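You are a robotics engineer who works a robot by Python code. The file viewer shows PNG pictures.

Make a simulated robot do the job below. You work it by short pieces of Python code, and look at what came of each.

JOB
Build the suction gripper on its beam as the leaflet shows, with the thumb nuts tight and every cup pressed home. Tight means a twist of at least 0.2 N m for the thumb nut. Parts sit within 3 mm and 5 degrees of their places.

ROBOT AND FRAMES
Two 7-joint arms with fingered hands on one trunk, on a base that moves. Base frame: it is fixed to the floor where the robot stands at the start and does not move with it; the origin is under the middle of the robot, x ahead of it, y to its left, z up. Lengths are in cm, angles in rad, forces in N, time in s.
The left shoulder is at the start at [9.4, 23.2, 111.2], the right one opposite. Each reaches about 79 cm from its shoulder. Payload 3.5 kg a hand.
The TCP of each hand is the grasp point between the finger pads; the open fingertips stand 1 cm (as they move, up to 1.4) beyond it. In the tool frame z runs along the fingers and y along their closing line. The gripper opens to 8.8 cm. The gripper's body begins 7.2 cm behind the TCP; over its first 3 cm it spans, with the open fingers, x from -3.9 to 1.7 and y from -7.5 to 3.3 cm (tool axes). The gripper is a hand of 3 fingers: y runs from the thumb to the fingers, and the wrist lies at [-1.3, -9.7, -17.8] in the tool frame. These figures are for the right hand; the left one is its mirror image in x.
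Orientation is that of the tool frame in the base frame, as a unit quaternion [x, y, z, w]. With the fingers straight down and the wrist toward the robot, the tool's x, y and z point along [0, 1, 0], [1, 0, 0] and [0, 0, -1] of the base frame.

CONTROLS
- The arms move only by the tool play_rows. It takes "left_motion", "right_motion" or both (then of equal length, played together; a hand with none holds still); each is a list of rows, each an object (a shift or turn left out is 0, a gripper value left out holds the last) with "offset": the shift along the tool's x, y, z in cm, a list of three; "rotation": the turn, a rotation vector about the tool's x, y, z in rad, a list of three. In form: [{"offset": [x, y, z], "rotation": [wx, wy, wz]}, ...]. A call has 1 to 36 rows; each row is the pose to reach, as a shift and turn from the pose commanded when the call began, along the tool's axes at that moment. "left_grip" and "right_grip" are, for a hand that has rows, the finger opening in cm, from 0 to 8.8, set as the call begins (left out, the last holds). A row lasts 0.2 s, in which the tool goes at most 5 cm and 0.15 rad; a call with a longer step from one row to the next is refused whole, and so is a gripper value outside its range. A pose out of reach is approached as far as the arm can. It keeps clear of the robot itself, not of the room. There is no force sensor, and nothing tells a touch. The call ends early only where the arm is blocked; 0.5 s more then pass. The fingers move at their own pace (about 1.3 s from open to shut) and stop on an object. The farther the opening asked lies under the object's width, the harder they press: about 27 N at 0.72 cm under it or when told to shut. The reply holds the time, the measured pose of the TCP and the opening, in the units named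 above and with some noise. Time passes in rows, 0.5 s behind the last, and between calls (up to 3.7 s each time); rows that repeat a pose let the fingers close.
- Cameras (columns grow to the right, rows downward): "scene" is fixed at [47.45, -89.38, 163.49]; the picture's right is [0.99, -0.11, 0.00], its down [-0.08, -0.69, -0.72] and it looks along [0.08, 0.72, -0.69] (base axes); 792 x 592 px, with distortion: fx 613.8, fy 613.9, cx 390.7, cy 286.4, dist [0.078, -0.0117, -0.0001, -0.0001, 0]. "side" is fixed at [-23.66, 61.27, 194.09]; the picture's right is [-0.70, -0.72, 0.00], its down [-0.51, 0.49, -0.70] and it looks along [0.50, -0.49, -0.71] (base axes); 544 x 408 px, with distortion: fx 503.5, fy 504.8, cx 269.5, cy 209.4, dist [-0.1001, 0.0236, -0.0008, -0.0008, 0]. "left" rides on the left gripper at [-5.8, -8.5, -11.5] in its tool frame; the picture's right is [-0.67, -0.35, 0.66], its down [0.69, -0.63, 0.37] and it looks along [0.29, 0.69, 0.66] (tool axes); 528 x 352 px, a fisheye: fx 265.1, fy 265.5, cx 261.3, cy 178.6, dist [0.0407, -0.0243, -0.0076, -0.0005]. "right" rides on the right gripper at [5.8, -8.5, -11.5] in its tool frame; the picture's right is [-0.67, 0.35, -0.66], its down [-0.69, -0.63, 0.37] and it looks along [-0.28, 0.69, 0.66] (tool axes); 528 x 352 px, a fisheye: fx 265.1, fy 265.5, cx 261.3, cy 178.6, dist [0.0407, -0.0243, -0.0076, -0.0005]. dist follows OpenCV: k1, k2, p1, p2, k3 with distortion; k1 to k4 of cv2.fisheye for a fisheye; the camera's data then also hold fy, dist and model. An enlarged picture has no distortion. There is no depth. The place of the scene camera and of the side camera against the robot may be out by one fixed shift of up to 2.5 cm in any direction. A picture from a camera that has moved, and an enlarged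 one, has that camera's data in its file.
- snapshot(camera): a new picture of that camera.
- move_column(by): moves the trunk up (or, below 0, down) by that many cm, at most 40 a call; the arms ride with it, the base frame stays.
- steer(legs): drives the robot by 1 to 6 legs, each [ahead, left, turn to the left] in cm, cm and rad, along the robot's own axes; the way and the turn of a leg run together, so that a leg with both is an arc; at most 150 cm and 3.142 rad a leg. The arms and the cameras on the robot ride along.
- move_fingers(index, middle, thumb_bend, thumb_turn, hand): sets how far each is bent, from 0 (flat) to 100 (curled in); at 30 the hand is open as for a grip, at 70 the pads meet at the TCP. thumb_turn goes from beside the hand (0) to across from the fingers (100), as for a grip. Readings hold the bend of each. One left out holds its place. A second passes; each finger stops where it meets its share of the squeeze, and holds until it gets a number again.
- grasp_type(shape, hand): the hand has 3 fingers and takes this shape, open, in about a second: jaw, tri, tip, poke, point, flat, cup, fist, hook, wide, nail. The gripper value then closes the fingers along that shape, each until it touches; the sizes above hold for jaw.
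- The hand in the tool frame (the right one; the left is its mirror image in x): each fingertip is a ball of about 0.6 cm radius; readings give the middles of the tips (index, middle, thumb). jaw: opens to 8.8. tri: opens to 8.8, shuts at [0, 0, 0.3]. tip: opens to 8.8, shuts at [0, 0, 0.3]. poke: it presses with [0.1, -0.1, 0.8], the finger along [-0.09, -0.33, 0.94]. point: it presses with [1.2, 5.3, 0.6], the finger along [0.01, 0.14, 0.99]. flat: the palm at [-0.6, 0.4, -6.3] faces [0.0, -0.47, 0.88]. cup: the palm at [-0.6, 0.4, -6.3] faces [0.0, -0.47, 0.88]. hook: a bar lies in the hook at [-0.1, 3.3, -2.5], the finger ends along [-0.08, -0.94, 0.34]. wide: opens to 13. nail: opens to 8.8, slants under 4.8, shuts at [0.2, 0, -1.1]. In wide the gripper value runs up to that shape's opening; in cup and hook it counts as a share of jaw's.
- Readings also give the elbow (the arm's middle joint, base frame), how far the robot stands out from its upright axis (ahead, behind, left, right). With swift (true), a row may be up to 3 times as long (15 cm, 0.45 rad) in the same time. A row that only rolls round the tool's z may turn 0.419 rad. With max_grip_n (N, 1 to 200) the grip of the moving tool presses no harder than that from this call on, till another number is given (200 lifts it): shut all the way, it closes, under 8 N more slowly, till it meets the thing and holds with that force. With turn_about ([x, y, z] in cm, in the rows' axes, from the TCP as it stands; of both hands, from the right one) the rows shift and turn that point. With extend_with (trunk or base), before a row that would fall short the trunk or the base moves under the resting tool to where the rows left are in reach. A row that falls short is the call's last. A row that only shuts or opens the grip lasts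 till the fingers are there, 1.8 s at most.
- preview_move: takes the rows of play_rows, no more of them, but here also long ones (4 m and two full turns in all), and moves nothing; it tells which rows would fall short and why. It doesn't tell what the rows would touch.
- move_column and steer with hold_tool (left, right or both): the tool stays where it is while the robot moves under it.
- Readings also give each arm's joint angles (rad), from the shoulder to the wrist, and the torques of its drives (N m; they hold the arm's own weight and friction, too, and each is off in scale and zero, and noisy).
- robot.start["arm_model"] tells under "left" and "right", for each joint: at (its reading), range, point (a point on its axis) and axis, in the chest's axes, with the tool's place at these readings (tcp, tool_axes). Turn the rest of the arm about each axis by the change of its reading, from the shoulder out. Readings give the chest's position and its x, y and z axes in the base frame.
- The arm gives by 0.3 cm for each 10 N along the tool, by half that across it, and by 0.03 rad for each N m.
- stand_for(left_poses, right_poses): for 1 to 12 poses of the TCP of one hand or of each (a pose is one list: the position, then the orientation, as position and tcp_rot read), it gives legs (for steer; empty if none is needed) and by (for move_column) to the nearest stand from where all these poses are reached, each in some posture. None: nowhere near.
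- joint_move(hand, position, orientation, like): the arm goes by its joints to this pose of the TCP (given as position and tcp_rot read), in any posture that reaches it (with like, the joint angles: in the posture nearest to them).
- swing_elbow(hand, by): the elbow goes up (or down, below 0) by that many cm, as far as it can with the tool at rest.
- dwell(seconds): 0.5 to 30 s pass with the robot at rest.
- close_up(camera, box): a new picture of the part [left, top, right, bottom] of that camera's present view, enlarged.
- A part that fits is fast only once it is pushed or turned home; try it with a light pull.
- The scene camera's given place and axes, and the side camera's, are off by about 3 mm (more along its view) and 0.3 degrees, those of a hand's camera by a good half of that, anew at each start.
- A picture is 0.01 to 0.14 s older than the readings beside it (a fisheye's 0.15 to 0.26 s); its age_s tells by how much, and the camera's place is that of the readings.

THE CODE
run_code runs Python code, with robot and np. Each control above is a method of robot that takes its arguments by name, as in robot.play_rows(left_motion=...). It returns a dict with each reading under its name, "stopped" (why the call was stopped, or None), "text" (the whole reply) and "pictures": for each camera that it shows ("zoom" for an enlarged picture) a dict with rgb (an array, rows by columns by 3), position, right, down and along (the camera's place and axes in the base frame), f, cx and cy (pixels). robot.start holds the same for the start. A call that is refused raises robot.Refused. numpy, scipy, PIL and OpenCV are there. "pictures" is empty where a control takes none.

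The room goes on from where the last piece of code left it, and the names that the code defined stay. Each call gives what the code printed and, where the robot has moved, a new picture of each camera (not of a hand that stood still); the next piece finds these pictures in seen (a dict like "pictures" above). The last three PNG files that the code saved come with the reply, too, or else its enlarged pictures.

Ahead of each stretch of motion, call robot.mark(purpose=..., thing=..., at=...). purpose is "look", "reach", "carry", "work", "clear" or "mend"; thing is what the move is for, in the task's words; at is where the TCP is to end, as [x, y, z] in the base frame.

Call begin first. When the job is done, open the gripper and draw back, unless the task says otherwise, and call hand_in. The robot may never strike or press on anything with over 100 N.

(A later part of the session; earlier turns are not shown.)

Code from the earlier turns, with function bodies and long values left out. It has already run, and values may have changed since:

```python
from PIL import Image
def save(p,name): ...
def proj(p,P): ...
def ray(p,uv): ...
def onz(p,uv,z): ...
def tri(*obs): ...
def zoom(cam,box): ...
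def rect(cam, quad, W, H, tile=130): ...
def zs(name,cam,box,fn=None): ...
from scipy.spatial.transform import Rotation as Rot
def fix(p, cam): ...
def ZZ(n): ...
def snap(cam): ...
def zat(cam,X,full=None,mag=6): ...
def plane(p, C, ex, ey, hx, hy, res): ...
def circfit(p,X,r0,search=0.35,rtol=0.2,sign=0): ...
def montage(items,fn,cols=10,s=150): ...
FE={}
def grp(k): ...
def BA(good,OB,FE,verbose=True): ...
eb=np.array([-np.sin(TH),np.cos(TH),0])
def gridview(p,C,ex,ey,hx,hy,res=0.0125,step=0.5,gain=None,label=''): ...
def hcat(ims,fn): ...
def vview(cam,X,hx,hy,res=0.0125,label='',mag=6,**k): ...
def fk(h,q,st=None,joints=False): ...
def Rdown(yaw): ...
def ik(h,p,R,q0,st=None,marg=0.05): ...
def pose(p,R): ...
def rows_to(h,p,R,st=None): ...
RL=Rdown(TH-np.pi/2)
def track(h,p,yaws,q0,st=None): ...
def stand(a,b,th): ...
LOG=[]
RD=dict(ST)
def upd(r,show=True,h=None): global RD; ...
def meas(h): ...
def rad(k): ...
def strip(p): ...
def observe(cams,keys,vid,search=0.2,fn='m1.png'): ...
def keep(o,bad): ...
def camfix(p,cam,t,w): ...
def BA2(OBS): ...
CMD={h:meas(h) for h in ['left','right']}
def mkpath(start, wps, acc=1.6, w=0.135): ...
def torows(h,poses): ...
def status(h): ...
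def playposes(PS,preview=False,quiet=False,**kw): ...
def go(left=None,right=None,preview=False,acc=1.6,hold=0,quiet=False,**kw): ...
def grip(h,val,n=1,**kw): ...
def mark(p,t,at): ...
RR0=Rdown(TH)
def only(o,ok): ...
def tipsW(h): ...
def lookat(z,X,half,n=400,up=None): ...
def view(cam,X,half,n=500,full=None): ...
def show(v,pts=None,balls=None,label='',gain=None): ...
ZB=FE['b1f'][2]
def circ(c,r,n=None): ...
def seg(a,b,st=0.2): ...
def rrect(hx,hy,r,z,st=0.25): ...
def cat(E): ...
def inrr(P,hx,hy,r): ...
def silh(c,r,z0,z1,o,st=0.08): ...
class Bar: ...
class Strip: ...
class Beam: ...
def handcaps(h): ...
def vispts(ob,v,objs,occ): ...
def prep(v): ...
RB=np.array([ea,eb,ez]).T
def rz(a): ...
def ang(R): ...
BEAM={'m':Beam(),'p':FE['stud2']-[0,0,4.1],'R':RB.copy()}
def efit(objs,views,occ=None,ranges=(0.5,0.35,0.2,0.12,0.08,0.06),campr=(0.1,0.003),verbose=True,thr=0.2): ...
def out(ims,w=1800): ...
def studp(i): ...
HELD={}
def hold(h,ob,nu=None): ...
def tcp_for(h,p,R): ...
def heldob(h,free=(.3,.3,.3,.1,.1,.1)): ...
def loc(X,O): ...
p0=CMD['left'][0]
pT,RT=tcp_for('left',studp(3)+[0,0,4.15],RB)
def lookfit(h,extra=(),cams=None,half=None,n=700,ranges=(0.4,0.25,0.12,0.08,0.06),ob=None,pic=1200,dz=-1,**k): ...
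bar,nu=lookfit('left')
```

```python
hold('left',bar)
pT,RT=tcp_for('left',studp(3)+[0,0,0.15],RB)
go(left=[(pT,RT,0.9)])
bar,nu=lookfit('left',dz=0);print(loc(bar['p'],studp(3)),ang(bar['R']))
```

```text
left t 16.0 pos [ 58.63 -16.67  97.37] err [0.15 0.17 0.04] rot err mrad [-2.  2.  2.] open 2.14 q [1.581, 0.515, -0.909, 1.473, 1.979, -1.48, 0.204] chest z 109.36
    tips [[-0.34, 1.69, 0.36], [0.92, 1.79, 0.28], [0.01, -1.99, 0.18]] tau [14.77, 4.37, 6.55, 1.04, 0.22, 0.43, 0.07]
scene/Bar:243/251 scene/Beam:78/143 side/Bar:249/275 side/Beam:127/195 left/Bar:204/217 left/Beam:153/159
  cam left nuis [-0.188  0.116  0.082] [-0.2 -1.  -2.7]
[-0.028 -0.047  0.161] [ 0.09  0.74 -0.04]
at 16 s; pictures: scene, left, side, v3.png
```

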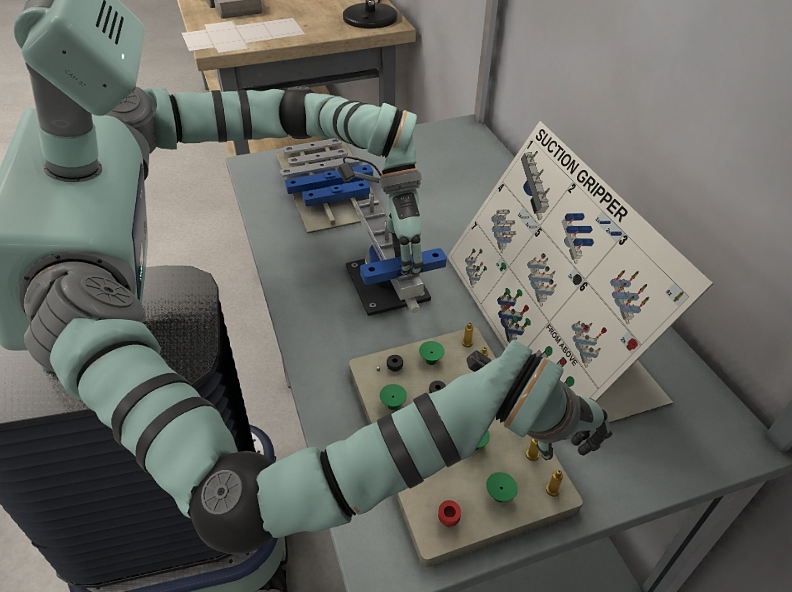

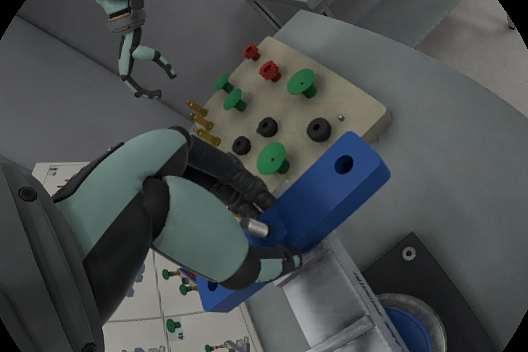

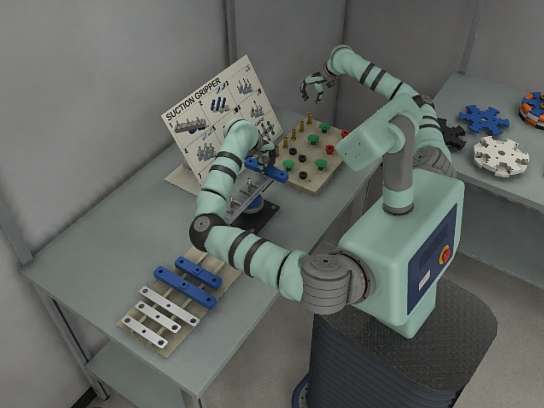

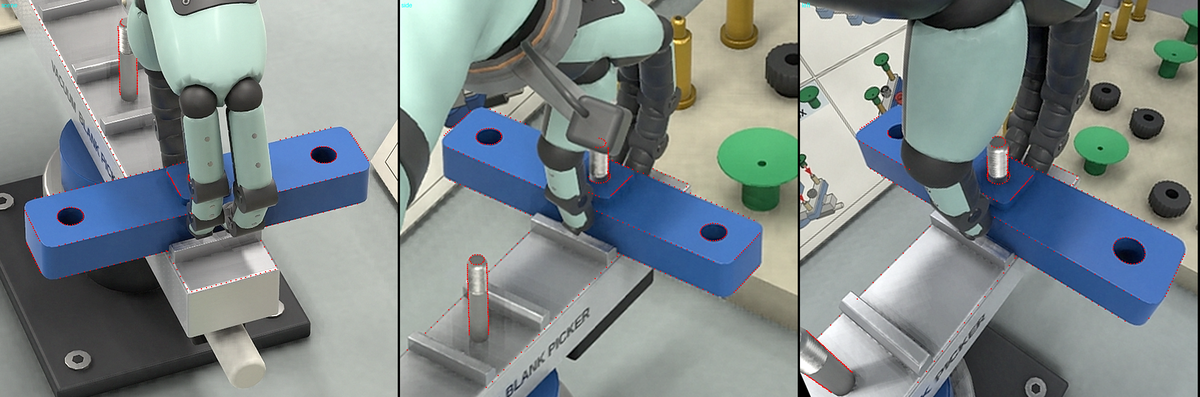

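```python
def shiftcmd(h,d):CMD[h]=(CMD[h][0]+np.array(d,float),CMD[h][1])
shiftcmd('left',[-0.1,0.16,0])
p0,R0=CMD['left']
mark('clear','short blue arm',p0)
grip('left',4.3,quiet=True)
G=np.r_[FE['b3c'][:2],ZB-0.3]-0.15*eb
mark('reach','long blue arm',G)
go(left=[(p0+[0,0,7.5],R0,3.5,3.5),(G+[0,0,13],RL,4.6,7),(G+[0,0,3],RL,3.5),(G,RL,1.5)])
PL={}
o={'m':Bar(5.5),'p':studp(3),'R':RB.copy(),'free':[.2,.2,.2,.05,.05,.05]}
vs,_=efit([o,BEAM],[view(c,o['p']+[0,0,1],8,700) for c in['scene','side']],None,ranges=(.25,.12,.08,.06));PL['a3']=o;print(loc(o['p'],studp(3)),ang(o['R']))
out([show(view(c,meas('left')[0],5),balls=[(t,0.6) for t in tipsW('left')]) for c in ['scene','side','left']]+[show(vs[0],vs[0]['pts']).resize((500,500))],1400)
```

```text
left t 22.1 pos [47.53 23.09 88.49] err [-0.01 -0.09  0.04] rot err mrad [-2. -2.  4.] open 4.18 q [0.6, 1.443, -0.358, 1.805, 2.466, -1.501, -0.634] chest z 109.44
    tips [[-0.53, 2.66, 0.39], [0.95, 2.62, 0.34], [0.02, -2.75, 0.3]] tau [6.6, 9.7, 6.09, 0.22, 0.44, 0.17, -0.01]
scene/Bar:319/328 scene/Beam:175/253 side/Bar:305/329 side/Beam:170/235
[-0.049  0.024  0.063] [-0.13 -0.01  0.07]
at 22 s; pictures: scene, left, side, v4.png
```

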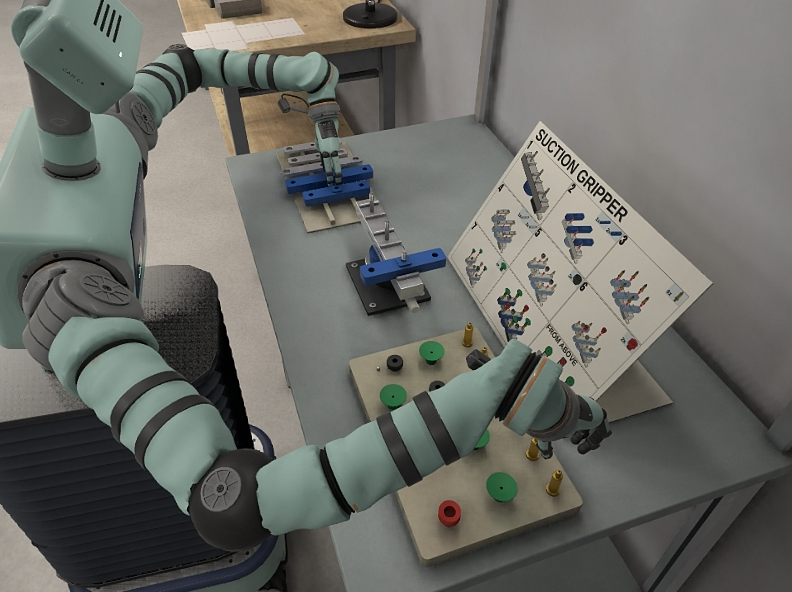

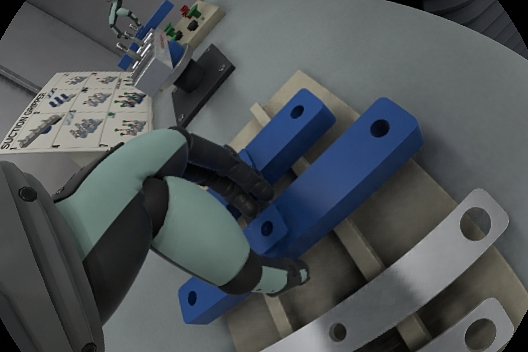

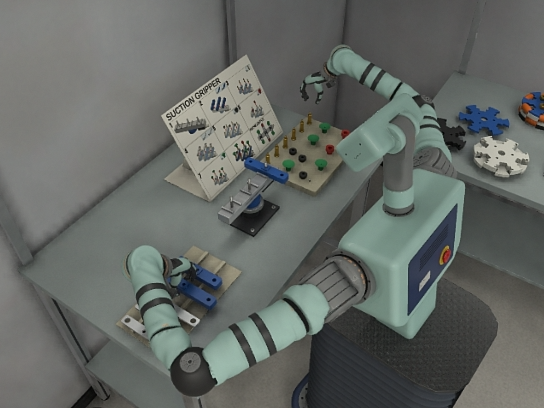

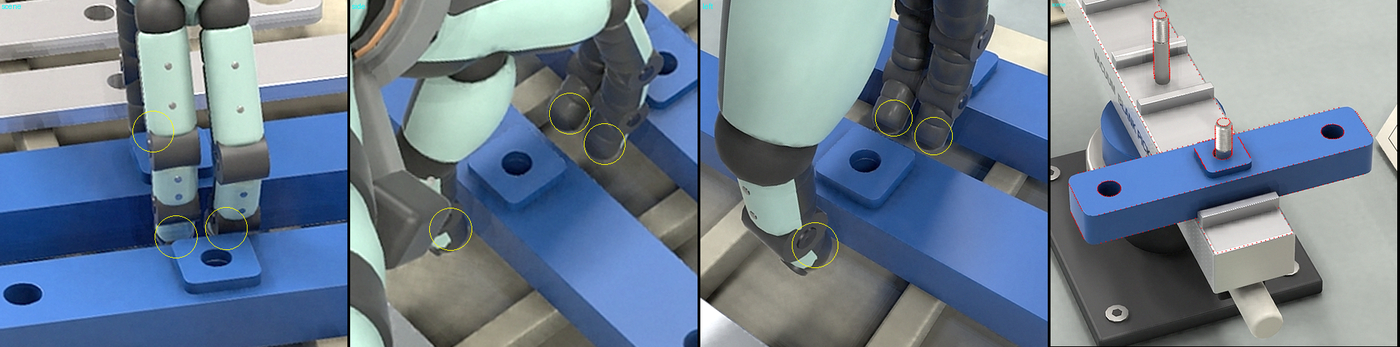

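```python
def pickfit(h,m,p,R=RB,cams=None,**k):
    ob={'m':m,'p':np.array(p,float),'R':R.copy(),'free':[.4,.4,.2,.05,.05,.1]}
    vs,nu=efit([ob],[view(c,ob['p']+R@m.c,m.size,700) for c in cams or['scene','side',h]],handcaps(h),**k);hold(h,ob)
    print('picked',ob['p'],ang(ob['R']),'in hand',HELD[h][1]);return ob,vs
grip('left',0,max_grip_n=20)
bar,vs=pickfit('left',Bar(8),FE['b3c']-[0,0,2.15])
assert bar['score']>200 and RD['left_opening']>1.8
pT,RT=tcp_for('left',studp(2)+[0,0,4.6],RB);p0,R0=CMD['left']
mark('carry','long blue arm',pT-[0,0,4.5])
go(left=[(p0+[0,0,16.5],R0,4,7),(pT+[0,0,3],RT,4.5,3),(pT,RT,1.2)])
bar,nu=lookfit('left');print(loc(bar['p'],studp(2)),ang(bar['R']))
```

```text
left t 23.6 pos [47.51 23.14 88.37] err [-0.03 -0.04 -0.08] rot err mrad [-2. -2.  4.] open 2.18 q [0.599, 1.442, -0.356, 1.805, 2.464, -1.501, -0.635] chest z 109.44
    tips [[-0.41, 1.75, 0.27], [0.95, 1.79, 0.29], [0.0, -1.87, 0.21]] tau [7.26, 10.1, 6.55, 0.45, 0.47, 0.29, 0.03]
scene/Bar:266/325 side/Bar:232/355 left/Bar:287/300
  cam left nuis [0.075 0.043 0.198] [-2.5  1.5  4.2]
picked [47.517 23.335 86.994] [ 0.08 -0.01  0.43] in hand [ 0.016 -0.158  1.453]
left t 27.7 pos [ 56.73  -8.13 101.73] err [ 0.04  0.09 -0.04] rot err mrad [ 2. -4.  1.] open 2.15 q [1.552, 0.764, -0.822, 1.658, 2.159, -1.583, 0.211] chest z 109.44
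    tips [[-0.41, 1.75, 0.27], [0.95, 1.79, 0.29], [0.1, -1.85, 0.19]] tau [14.22, 4.72, 6.88, 0.12, 0.38, 0.4, 0.0]
scene/Bar:301/323 scene/Beam:221/389 side/Bar:279/367 side/Beam:238/403 left/Bar:195/297 left/Beam:187/345
  cam left nuis [-0.038 -0.026  0.02 ] [-7.6  5.6 -4.3]
[-0.008  0.084  4.568] [ 0.96  0.5  -0.93]
at 28 s; pictures: scene, left, side, v5.png
```

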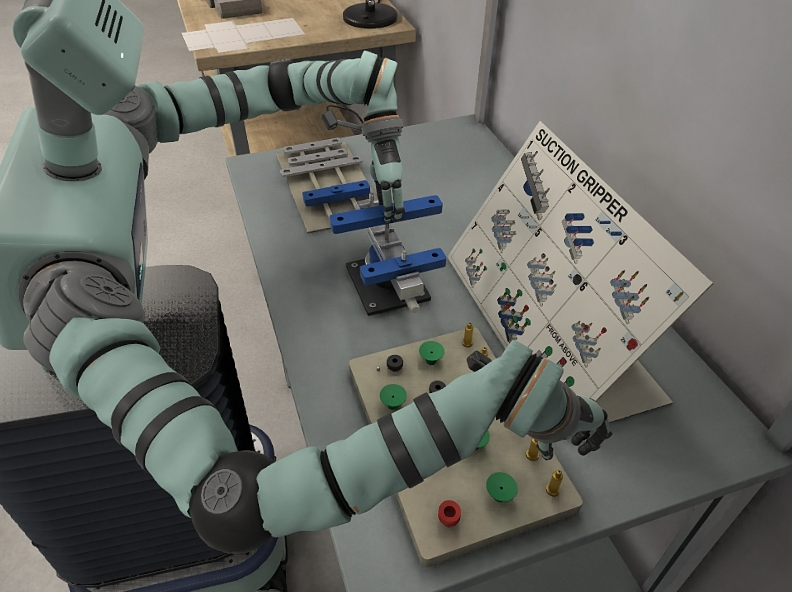

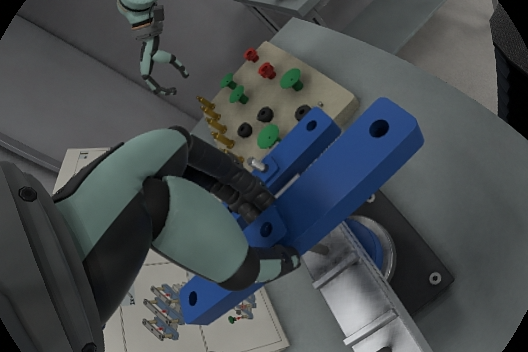

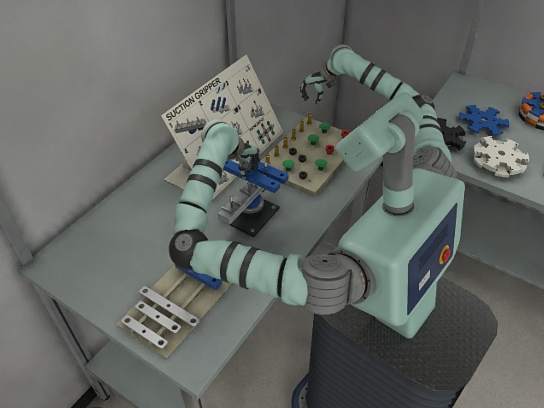

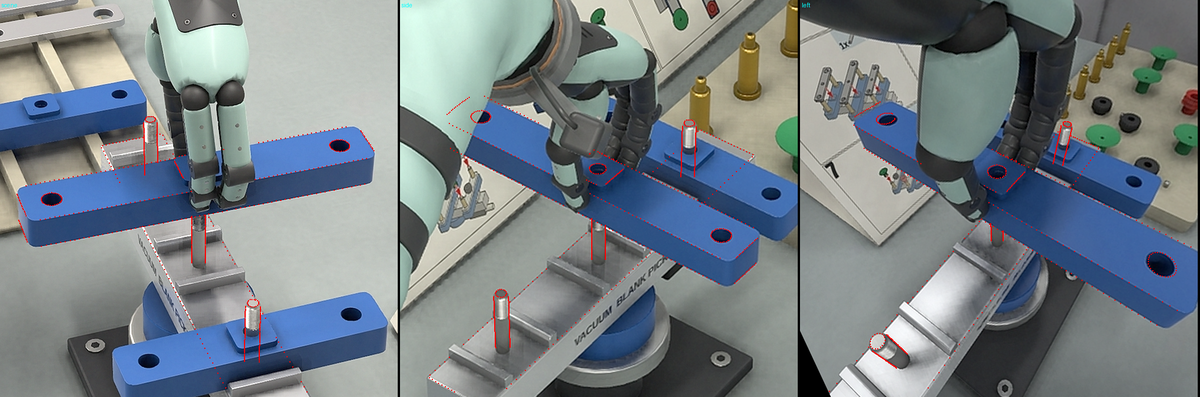

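```python
def fixed(keys):return [dict(PL[k],free=None) for k in keys]
def seatbar(bar,i,extra):
    hold('left',bar);pT,RT=tcp_for('left',studp(i)+[0,0,4.2],RB)
    go(left=[(pT,RT,0.3,0.1),(pT-[0,0,1.0],RT,0.5)],quiet=True)
    bar,nu=lookfit('left',extra,pic=0);e=loc(bar['p'],studp(i));print(e,ang(bar['R']))
    if e[2]>3.4 or np.abs(ang(bar['R'])).max()>3:print('CAUGHT');lookfit('left',extra);return bar,False
    hold('left',bar);pT,RT=tcp_for('left',studp(i)+[0,0,0.18],RB)
    go(left=[(pT,RT,0.9)])
    bar,nu=lookfit('left',extra,dz=0,pic=1000);e=loc(bar['p'],studp(i));print(e,ang(bar['R']));return bar,e[2]<0.35
bar,ok=seatbar(bar,2,fixed(['a3']))
```

```text
scene/Bar:321/322 scene/Beam:208/299 scene/Bar:319/328 side/Bar:222/360 side/Beam:192/316 side/Bar:175/205 left/Bar:211/303 left/Beam:147/254 left/Bar:123/179
  cam left nuis [-0.04   0.111  0.072] [-17.9 -17.7  -3. ]
[0.072 0.038 3.282] [-0.94 -1.32  1.83]
left t 30.0 pos [56.94 -8.23 97.39] err [0.28 0.12 0.09] rot err mrad [ 2. -4.  3.] open 2.14 q [1.452, 0.731, -0.815, 1.67, 2.082, -1.553, 0.161] chest z 109.45
    tips [[-0.59, 1.73, 0.34], [1.01, 1.66, 0.31], [0.0, -2.06, 0.2]] tau [15.08, 4.51, 6.7, 0.96, 0.33, 0.39, 0.09]
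scene/Bar:299/309 scene/Beam:145/238 scene/Bar:321/328 side/Bar:234/346 side/Beam:176/330 side/Bar:181/208 left/Bar:249/288 left/Beam:131/256 left/Bar:131/160
  cam left nuis [-0.148  0.076  0.045] [-7.1 -8.7 -3.6]
[ 0.052 -0.003  0.21 ] [ 0.13  0.54 -0.23]
at 30 s; pictures: scene, left, side, v6.png
```

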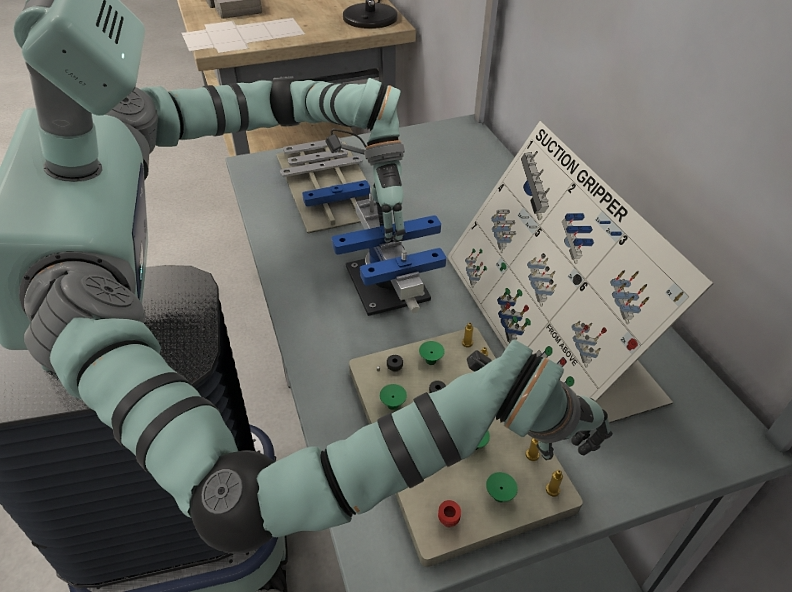

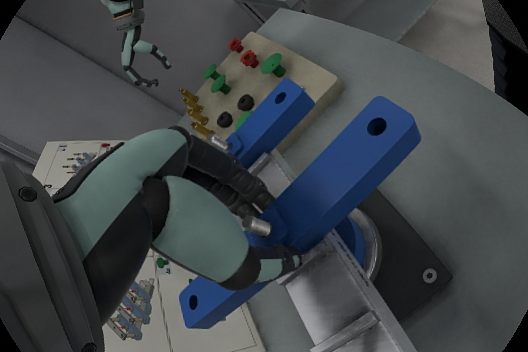

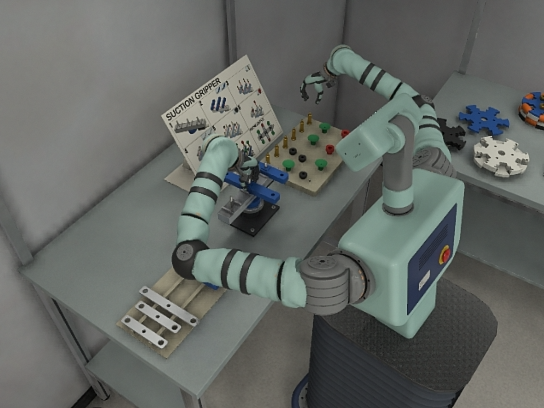

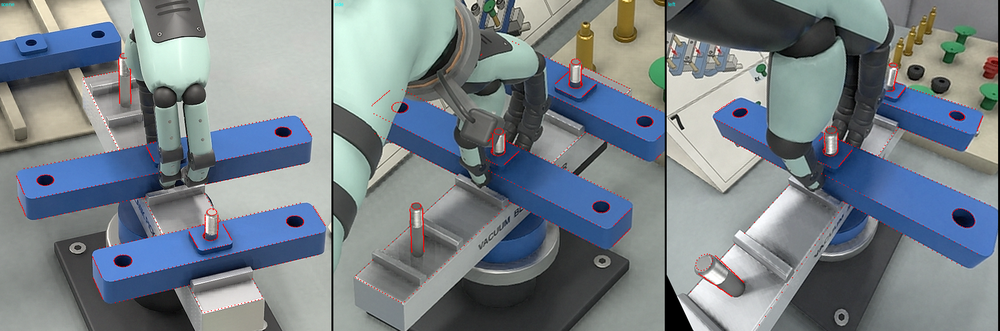

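```python
def placedfit(key,m,p,R=RB,extra=(),cams=('scene','side'),free=(.2,.2,.2,.05,.05,.05),h=None):
    o={'m':m,'p':np.array(p,float),'R':R.copy(),'free':list(free)}
    vs,_=efit([o,BEAM]+list(extra),[view(c,o['p']+m.c,m.size,700) for c in cams],handcaps(h) if h else None,ranges=(.25,.12,.08,.06));PL[key]=o;return o,vs
shiftcmd('left',[0.12,0.08,0.05])
p0,R0=CMD['left']
mark('clear','long blue arm',p0)
grip('left',4.3,quiet=True)
G=np.r_[FE['b2c'][:2],ZB-0.3]-0.15*eb
mark('reach','short blue arm',G)
go(left=[(p0+[0,0,7.5],R0,3.5,3.5),(G+[0,0,13],RL,4.6,7),(G+[0,0,3],RL,3.5),(G,RL,1.5)])
o,vs=placedfit('a2',Bar(8),studp(2)+[0,0,.06]);print(loc(o['p'],studp(2)),ang(o['R']))
assert loc(o['p'],studp(2))[2]<0.15
grip('left',0,max_grip_n=20)
bar,vs=pickfit('left',Bar(5.5),FE['b2c']-[0,0,2.15])
assert bar['score']>200 and RD['left_opening']>1.8
pT,RT=tcp_for('left',studp(1)+[0,0,4.6],RB);p0,R0=CMD['left']
mark('carry','short blue arm',pT-[0,0,4.5])
go(left=[(p0+[0,0,16.5],R0,4,7),(pT+[0,0,3],RT,4.5,3),(pT,RT,1.2)],hold=1)
bar,nu=lookfit('left',fixed(['a2']));print(loc(bar['p'],studp(1)),ang(bar['R']))
```

```text
left t 35.3 pos [48.9  17.48 88.34] err [ 0.12 -0.25 -0.11] rot err mrad [ 0. -4.  2.] open 4.08 q [0.712, 1.332, -0.414, 1.894, 2.325, -1.485, -0.447] chest z 109.25
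    tips [[-0.52, 2.71, 0.38], [0.85, 2.69, 0.39], [-0.05, -2.82, 0.25]] tau [8.48, 8.59, 5.73, 0.62, 0.39, 0.17, 0.03]
scene/Bar:368/388 scene/Beam:209/402 side/Bar:355/389 side/Beam:230/409
[0.024 0.003 0.067] [-0.05 -0.02 -1.16]
left t 36.7 pos [48.9  17.48 88.3 ] err [ 0.12 -0.25 -0.15] rot err mrad [ 0. -4.  2.] open 2.24 q [0.71, 1.332, -0.414, 1.894, 2.325, -1.485, -0.449] chest z 109.25
    tips [[-0.57, 1.68, 0.34], [0.91, 1.77, 0.33], [-0.01, -1.97, 0.21]] tau [8.07, 8.95, 6.36, 0.83, 0.5, 0.28, 0.01]
scene/Bar:237/265 side/Bar:206/277 left/Bar:224/237
  cam left nuis [-0.056 -0.003  0.105] [-3.8  3.7  7.5]
picked [48.783 17.812 87.005] [ 0.1  -0.02 -0.55] in hand [ 0.022 -0.078  1.442]
left t 39.8 pos [ 54.88   0.07 101.83] err [ 0.1  -0.05  0.07] rot err mrad [-2. -4.  0.] open 2.16 q [1.431, 0.99, -0.719, 1.789, 2.281, -1.625, 0.145] chest z 109.25
    tips [[-0.57, 1.68, 0.34], [0.91, 1.77, 0.33], [0.04, -1.89, 0.22]] tau [12.94, 5.3, 6.52, -0.16, 0.33, 0.39, 0.03]
scene/Bar:239/257 scene/Beam:86/202 scene/Bar:135/145 side/Bar:262/303 side/Beam:128/189 side/Bar:119/145 left/Bar:216/228 left/Beam:106/311 left/Bar:107/117
  cam left nuis [-0.158  0.054 -0.03 ] [-1.3  2.3 -2.3]
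[0.005 0.061 4.813] [ 0.21 -0.02 -0.02]
at 40 s; pictures: scene, left, side, v7.png
```

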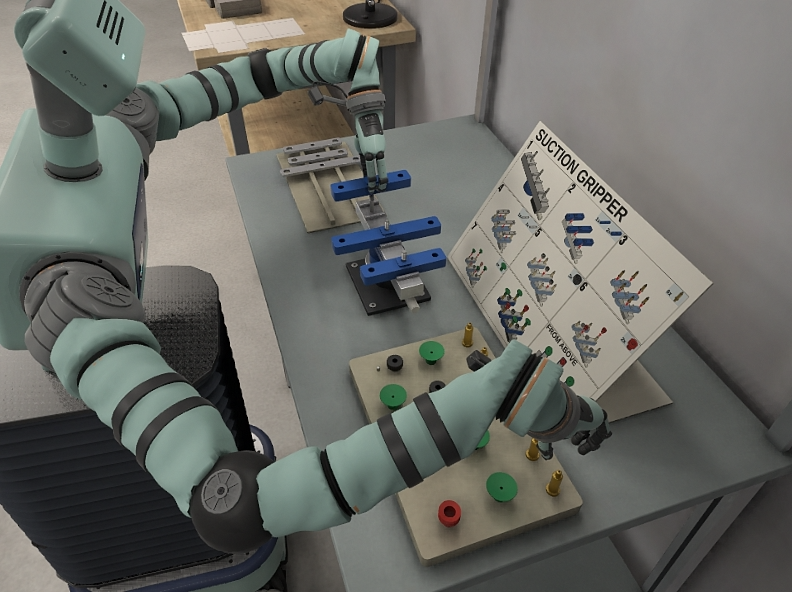

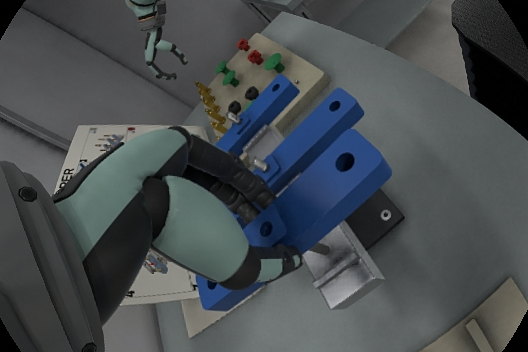

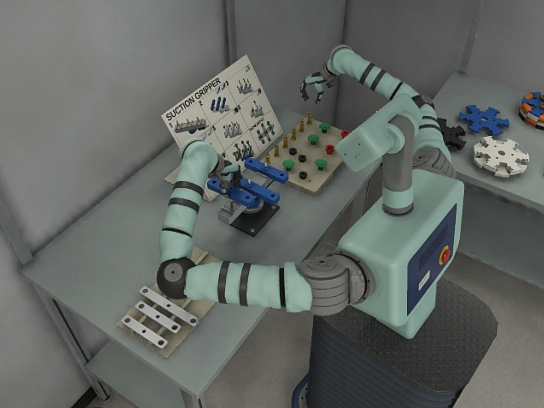

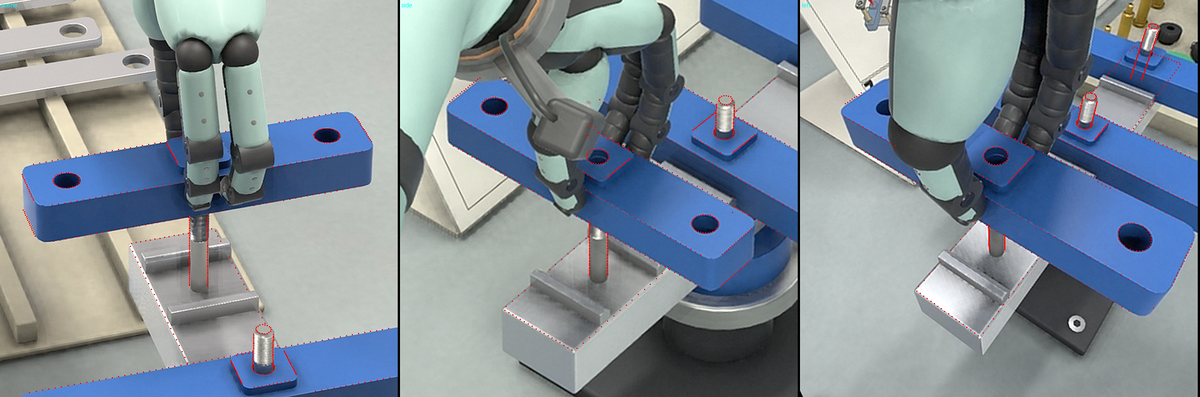

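```python
bar,ok=seatbar(bar,1,fixed(['a2','a3']))
```

```text
scene/Bar:237/257 scene/Beam:66/134 scene/Bar:201/209 side/Bar:257/301 side/Beam:71/139 side/Bar:116/155 side/Bar:16/19 left/Bar:219/238 left/Beam:84/147 left/Bar:109/110 left/Bar:115/130
  cam left nuis [-0.225  0.121  0.117] [3.1 1.6 1.3]
[-0.035  0.073  3.02 ] [ 0.3  -0.39 -0.08]
left t 42.7 pos [54.86  0.05 97.19] err [ 0.02  0.04 -0.12] rot err mrad [ 2. -6. -1.] open 2.17 q [1.319, 0.97, -0.723, 1.822, 2.176, -1.552, 0.087] chest z 109.25
    tips [[-0.57, 1.68, 0.34], [0.97, 1.76, 0.24], [-0.02, -2.04, 0.2]] tau [13.4, 5.56, 6.54, 0.55, 0.39, 0.28, 0.08]
scene/Bar:229/250 scene/Beam:39/81 scene/Bar:258/269 side/Bar:237/278 side/Beam:96/166 side/Bar:114/153 left/Bar:196/205 left/Beam:89/162 left/Bar:93/94 left/Bar:96/122
  cam left nuis [-0.027  0.076  0.077] [1.8 1.9 0.2]
[0.016 0.027 0.177] [-0.28  0.14 -0.02]
at 43 s; pictures: scene, left, side, v8.png
```

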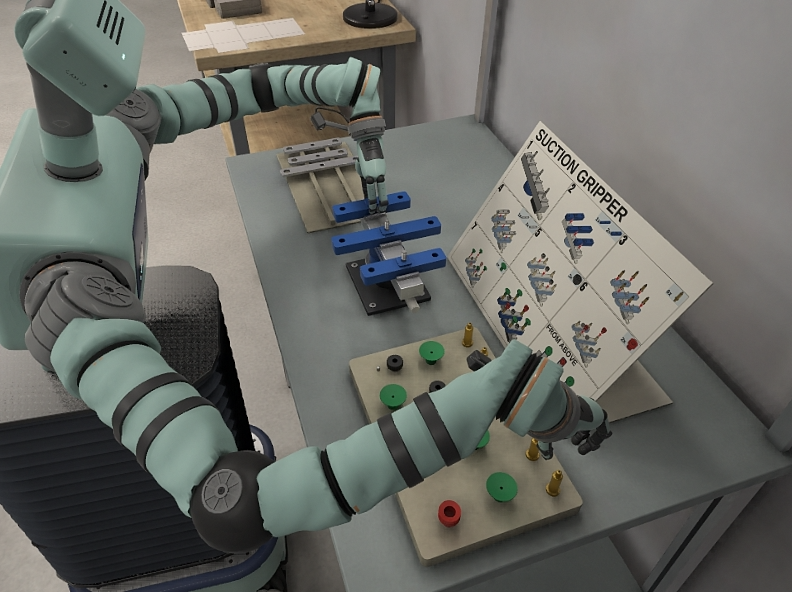

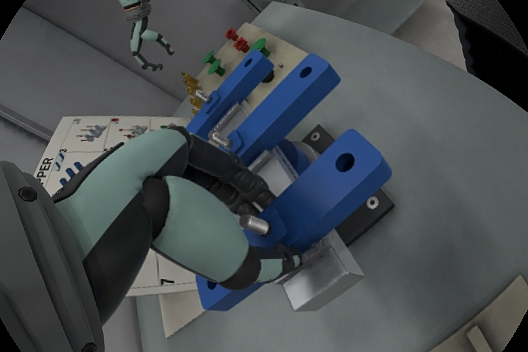

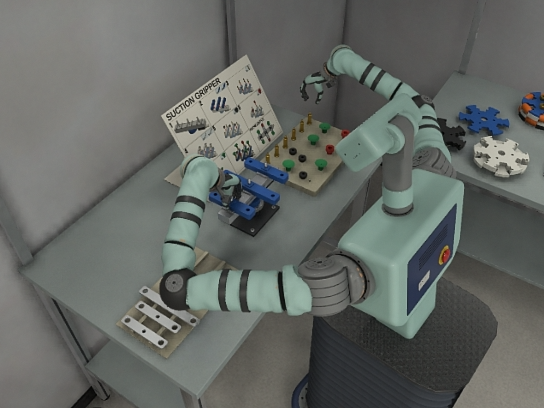

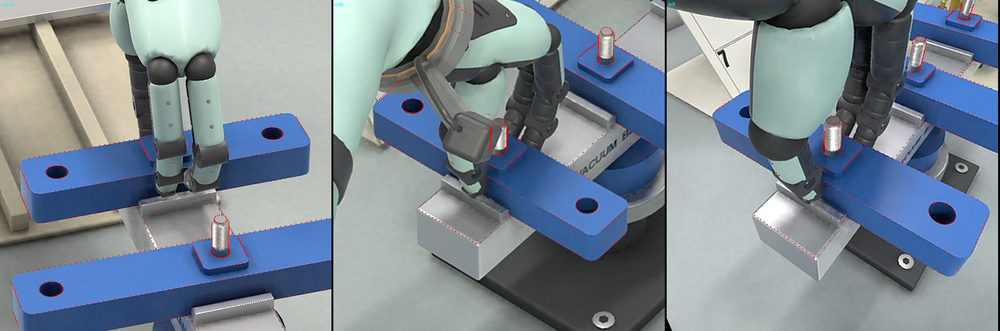

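```python
class Rev:
    def __init__(s,cyl,cir,prof,size,cz):s.cyl=cyl;s.cir=cir;s.prof=np.array(prof,float);s.size=size;s.c=np.array([0,0,cz])
    def edges(s,o):
        E=[circ([0,0,z],r,max(14,int(2*np.pi*r/0.08))) for r,z in s.cir]
        for r,z0,z1 in s.cyl:E+=silh(np.zeros(2),r,z0,z1,o,0.05)
        return cat(E)
    def inside(s,P):
        return np.hypot(P[...,0],P[...,1])<np.interp(P[...,2],s.prof[:,0],s.prof[:,1],left=-1,right=-1)-0.03
def mkstem(L=1.3,rs=0.48):
    return Rev([(.64,.6,3.6),(.33,4.0,4.55),(.9,.08,.32),(rs,-L+.15,-.05)],[(.15,4.75),(.88,0.02),(.88,.38)],[(-L+.03,rs-.1),(-L+.12,rs),(0.03,rs),(.031,.9),(.37,.9),(.371,.64),(3.7,.64),(3.82,.5),(3.83,.33),(4.6,.33),(4.72,.2)],4.2,1.8)
STEM=mkstem()
p0,R0=CMD['left']
mark('clear','short blue arm',p0)
grip('left',4.3,quiet=True)
GS=np.r_[FE['s3c'][:2],93.0]
def stemgrasp(k,R=RR0):return np.r_[FE[k][:2],90.3]-R@np.array([-0.2,0.05,0])
G=stemgrasp('st6')
mark('reach','brass stem',G)
go(left=[(p0+[0,0,7.5],R0,3.5,3.5),(GS+[0,0,8],RL,4.6,6),(GS,RL,3)],right=[(G+[0,0,4],RR0,2,1),(G,RR0,1.2)])
o,vs=placedfit('a1',Bar(5.5),studp(1)+[0,0,.06],extra=fixed(['a2']));print(loc(o['p'],studp(1)),ang(o['R']))
o,vs=placedfit('a2',Bar(8),PL['a2']['p'],PL['a2']['R'],extra=fixed(['a1','a3']));print(loc(o['p'],studp(2)),ang(o['R']))
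st={'m':STEM,'p':FE['st6']-[0,0,4.75],'R':RB.copy(),'free':[.02,.02,.02,.005,.005,.001]}
vs,nu=efit([st],[view(c,st['p']+[0,0,2],4.2,600) for c in['scene','side','right']],handcaps('right'),ranges=(.25,.12,.08,.06),campr=(.15,.002))
print(st['p']-FE['st6'],ang(st['R']))
out([show(v,v['pts'],balls=[(t,0.6) for t in tipsW('right')]) for v in vs],1500)
```

```text
left t 46.9 pos [ 45.54  32.16 101.44] err [ 1.45 -6.16  8.44] rot err mrad [ 2. -4.  2.] open 4.17 q [0.607, 1.482, 0.044, 1.546, 2.862, -2.162, -0.354] chest z 109.63
    tips [[-0.5, 2.63, 0.33], [0.96, 2.81, 0.27], [-0.04, -2.93, 0.27]] tau [6.51, 11.09, 5.64, 0.39, 0.48, 0.22, 0.0]
right t 46.9 pos [ 73.69 -52.12  91.66] err [-0.11 -0.02  1.36] rot err mrad [1. 2. 4.] open 3.02 q [0.974, 1.258, -0.489, 1.293, 1.689, -1.306, 0.401] chest z 109.63
    tips [[0.52, 2.01, 0.31], [-1.0, 2.1, 0.22], [0.03, -2.2, 0.17]] tau [11.81, 9.05, 5.15, 0.73, -0.05, 0.24, 0.12]
scene/Bar:300/324 scene/Beam:62/151 scene/Bar:253/273 side/Bar:303/331 side/Beam:123/180 side/Bar:167/198
[0.003 0.012 0.066] [-0.    0.    0.78]
scene/Bar:370/388 scene/Beam:140/252 scene/Bar:299/324 scene/Bar:320/328 side/Bar:356/389 side/Beam:159/274 side/Bar:275/304 side/Bar:262/303
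[0.024 0.003 0.067] [-0.05 -0.02 -1.15]
scene/Rev:242/253 side/Rev:225/278 right/Rev:180/204
  cam right nuis [-0.072  0.099  0.221] [0.  0.2 0. ]
[ 0.005 -0.006 -4.718] [ 0.08 -0.17  0.  ]
at 47 s; pictures: scene, right, left, side, v9.png
```

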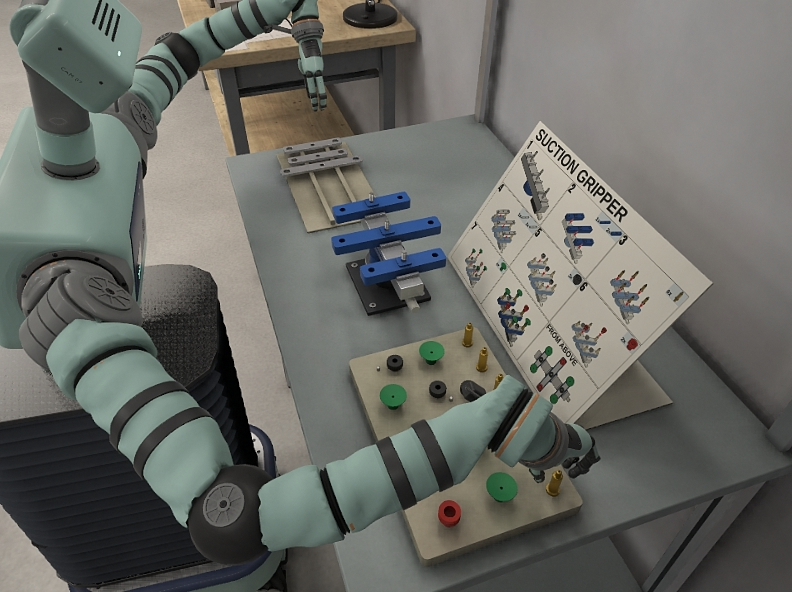

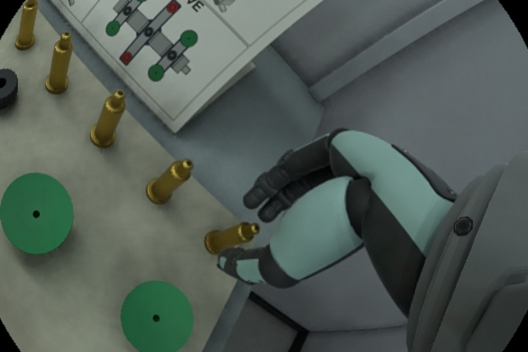

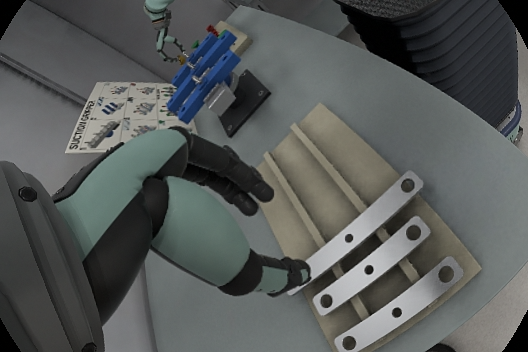

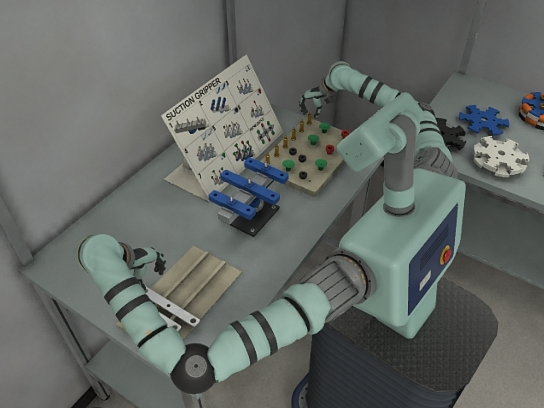

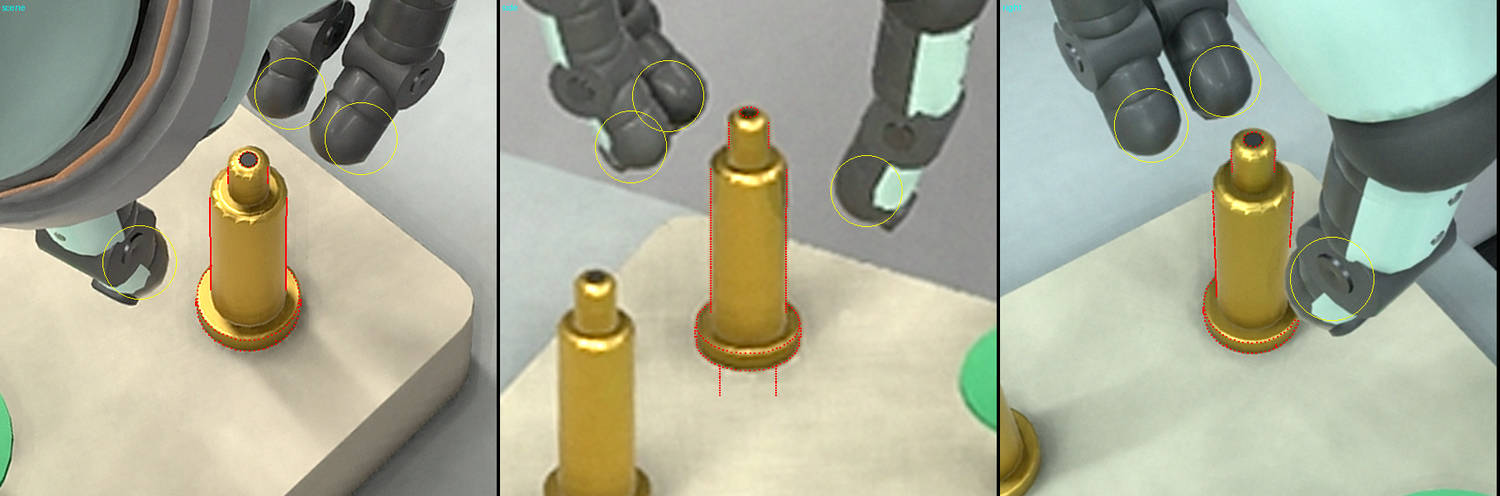

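```python
print(LOG[-1]['text'])
z0={'offset':[0,0,0],'rotation':[0,0,0]}
print(robot.preview_move(left_motion=[z0],right_motion=[z0]))
print(tipsW('left'),tipsW('right'))
Image.new('RGB',(8,8)).save('nil.png')
```

```text
clock: 46.9
left_position: [45.54, 32.16, 101.44]
left_tcp_rot: [0.994, 0.113, 0.002, -0.001]
left_opening: 4.17
left_shape: jaw
left_bend: [51.0, 50.0, 51.0, 100.0]
left_fingertips: [[-0.5, 2.63, 0.33], [0.96, 2.81, 0.27], [-0.04, -2.93, 0.27]]
left_joint angles: [0.607, 1.482, 0.044, 1.546, 2.862, -2.162, -0.354]
left_joint torques: [6.51, 11.09, 5.64, 0.39, 0.48, 0.22, 0.0]
left_elbow: [17.43, 40.51, 108.21]
left hand out of reach, approached as far as the arm can: row 11 (row 11: joint 5 at its end (1 is at the shoulder); short by 2.8 cm and 0.0 rad)
right_position: [73.69, -52.12, 91.66]
right_tcp_rot: [0.622, 0.783, 0.0, -0.001]
right_opening: 3.02
right_shape: jaw
right_bend: [57.0, 56.0, 57.0, 100.0]
right_fingertips: [[0.52, 2.01, 0.31], [-1.0, 2.1, 0.22], [0.03, -2.2, 0.17]]
right_joint angles: [0.974, 1.258, -0.489, 1.293, 1.689, -1.306, 0.401]
right_joint torques: [11.81, 9.05, 5.15, 0.73, -0.05, 0.24, 0.12]
right_elbow: [36.0, -60.37, 105.05]
left joints allow a turn about the tool's z of: [0.0, -3.316]
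right joints allow a turn about the tool's z of: [2.094, -0.873]
trunk travel left (down, up): [-17.5, 28.0]
robot x, y, heading: [6.45, -14.01, 0.103]
stands out: [68.5, 24.7, 59.3, 55.9]
chest position: [9.82, -13.84, 109.63]
chest axes: [[0.9732, 0.1005, -0.2068], [-0.1027, 0.9947, 0.0004], [0.2057, 0.0209, 0.9784]]
{'stopped': None, 'text': 'every row is in reach\nleft fingertips at the last pose, as now bent (base frame): [[46.0, 29.4, 100.9], [47.5, 29.6, 101.1], [45.2, 34.9, 101.0]]\nright fingertips at the last pose, as now bent (base frame): [[75.6, -51.2, 91.4], [76.0, -52.6, 91.4], [71.6, -52.7, 91.5]]', 'every row is in reach': '', 'left fingertips at the last pose, as now bent (base frame)': [[46.0, 29.4, 100.9], [47.5, 29.6, 101.1], [45.2, 34.9, 101.0]], 'right fingertips at the last pose, as now bent (base frame)': [[75.6, -51.2, 91.4], [76.0, -52.6, 91.4], [71.6, -52.7, 91.5]], 'pictures': {}}
[[ 45.644  29.486 101.104]
 [ 47.107  29.638 101.17 ]
 [ 44.844  35.007 101.174]] [[ 75.53  -51.158  91.348]
 [ 75.961 -52.619  91.436]
 [ 71.54  -52.588  91.493]]
at 47 s; pictures: scene, side, nil.png
```

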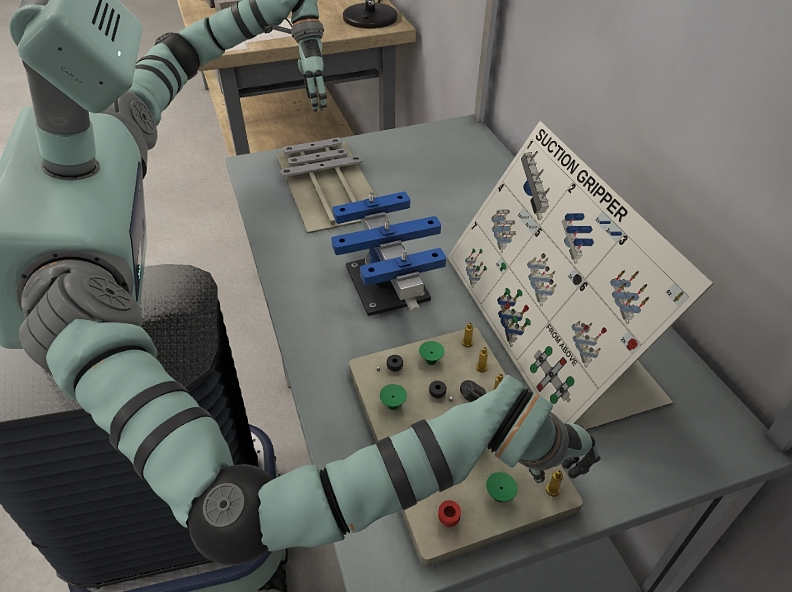

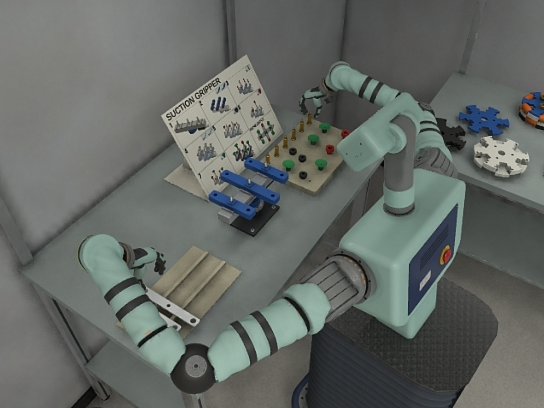

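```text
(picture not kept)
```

```python
def playposes(PS,preview=False,quiet=False,check=True,**kw):
    a={h+'_motion':torows(h,ps) for h,ps in PS.items()}
    if preview or check:
        t=robot.preview_move(**a)['text']
        if preview:print(len(list(PS.values())[0]),'rows:',t.split('\n')[0]);return t
        if 'every row is in reach' not in t:raise RuntimeError('not in reach: '+t)
    r=upd(robot.play_rows(**a,**kw));bad=r.get('stopped') or 'out of reach' in r['text']
    for h,ps in PS.items():
        CMD[h]=ps[-1] if not bad else meas(h)
        if not quiet:status(h)
    if bad:print(r['text']);raise RuntimeError('stopped or short')
    return r
def status(h):
    p,R=meas(h);pc,Rc=CMD[h]
    print(h,'t',RD['clock'],'pos',p,'err',(p-pc).round(2),(Rot.from_matrix(R@Rc.T).as_rotvec()*1000).round(0),'open',RD[h+'_opening'],'q',np.round(RD[h+'_joint angles'],2),'tips',RD[h+'_fingertips'])
CMD['left']=(meas('left')[0],RL);CMD['right']=(np.array([73.6,-52.1,91.66]),RR0)
go(right=[(G,RR0,1)])
grip('right',0,max_grip_n=10)
STEM0=Rev(STEM.cyl[:3],STEM.cir,STEM.prof,4.2,1.8)
st,vs=pickfit('right',STEM0,FE['st6']-[0,0,4.72],ranges=(.25,.12,.08,.06))
out([show(v,v['pts'],balls=[(t,0.6) for t in tipsW('right')]) for v in vs],1200)
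```

```text
right t 47.8 pos [ 73.89 -52.17  90.49] err [ 0.09 -0.07  0.19] [1. 2. 4.] open 3.02 q [ 0.96  1.24 -0.49  1.28  1.67 -1.28  0.38] tips [[0.52, 2.01, 0.31], [-1.0, 2.1, 0.22], [0.03, -2.2, 0.17]]
right t 49.3 pos [ 73.86 -52.14  90.49] err [ 0.06 -0.04  0.19] [1. 2. 4.] open 0.57 q [ 0.96  1.24 -0.49  1.28  1.67 -1.28  0.38] tips [[0.56, 0.61, 0.38], [-0.86, 0.89, 0.33], [0.01, -1.15, 0.29]]
scene/Rev:153/173 side/Rev:128/177 right/Rev:114/140
  cam right nuis [ 0.075 -0.025 -0.007] [-1.  -0.2 -0. ]
picked [ 73.809 -52.314  87.47 ] [-0.28 -0.9  -0.02] in hand [-0.205 -0.041  2.83 ]
at 49 s; pictures: scene, right, side, v10.png
```

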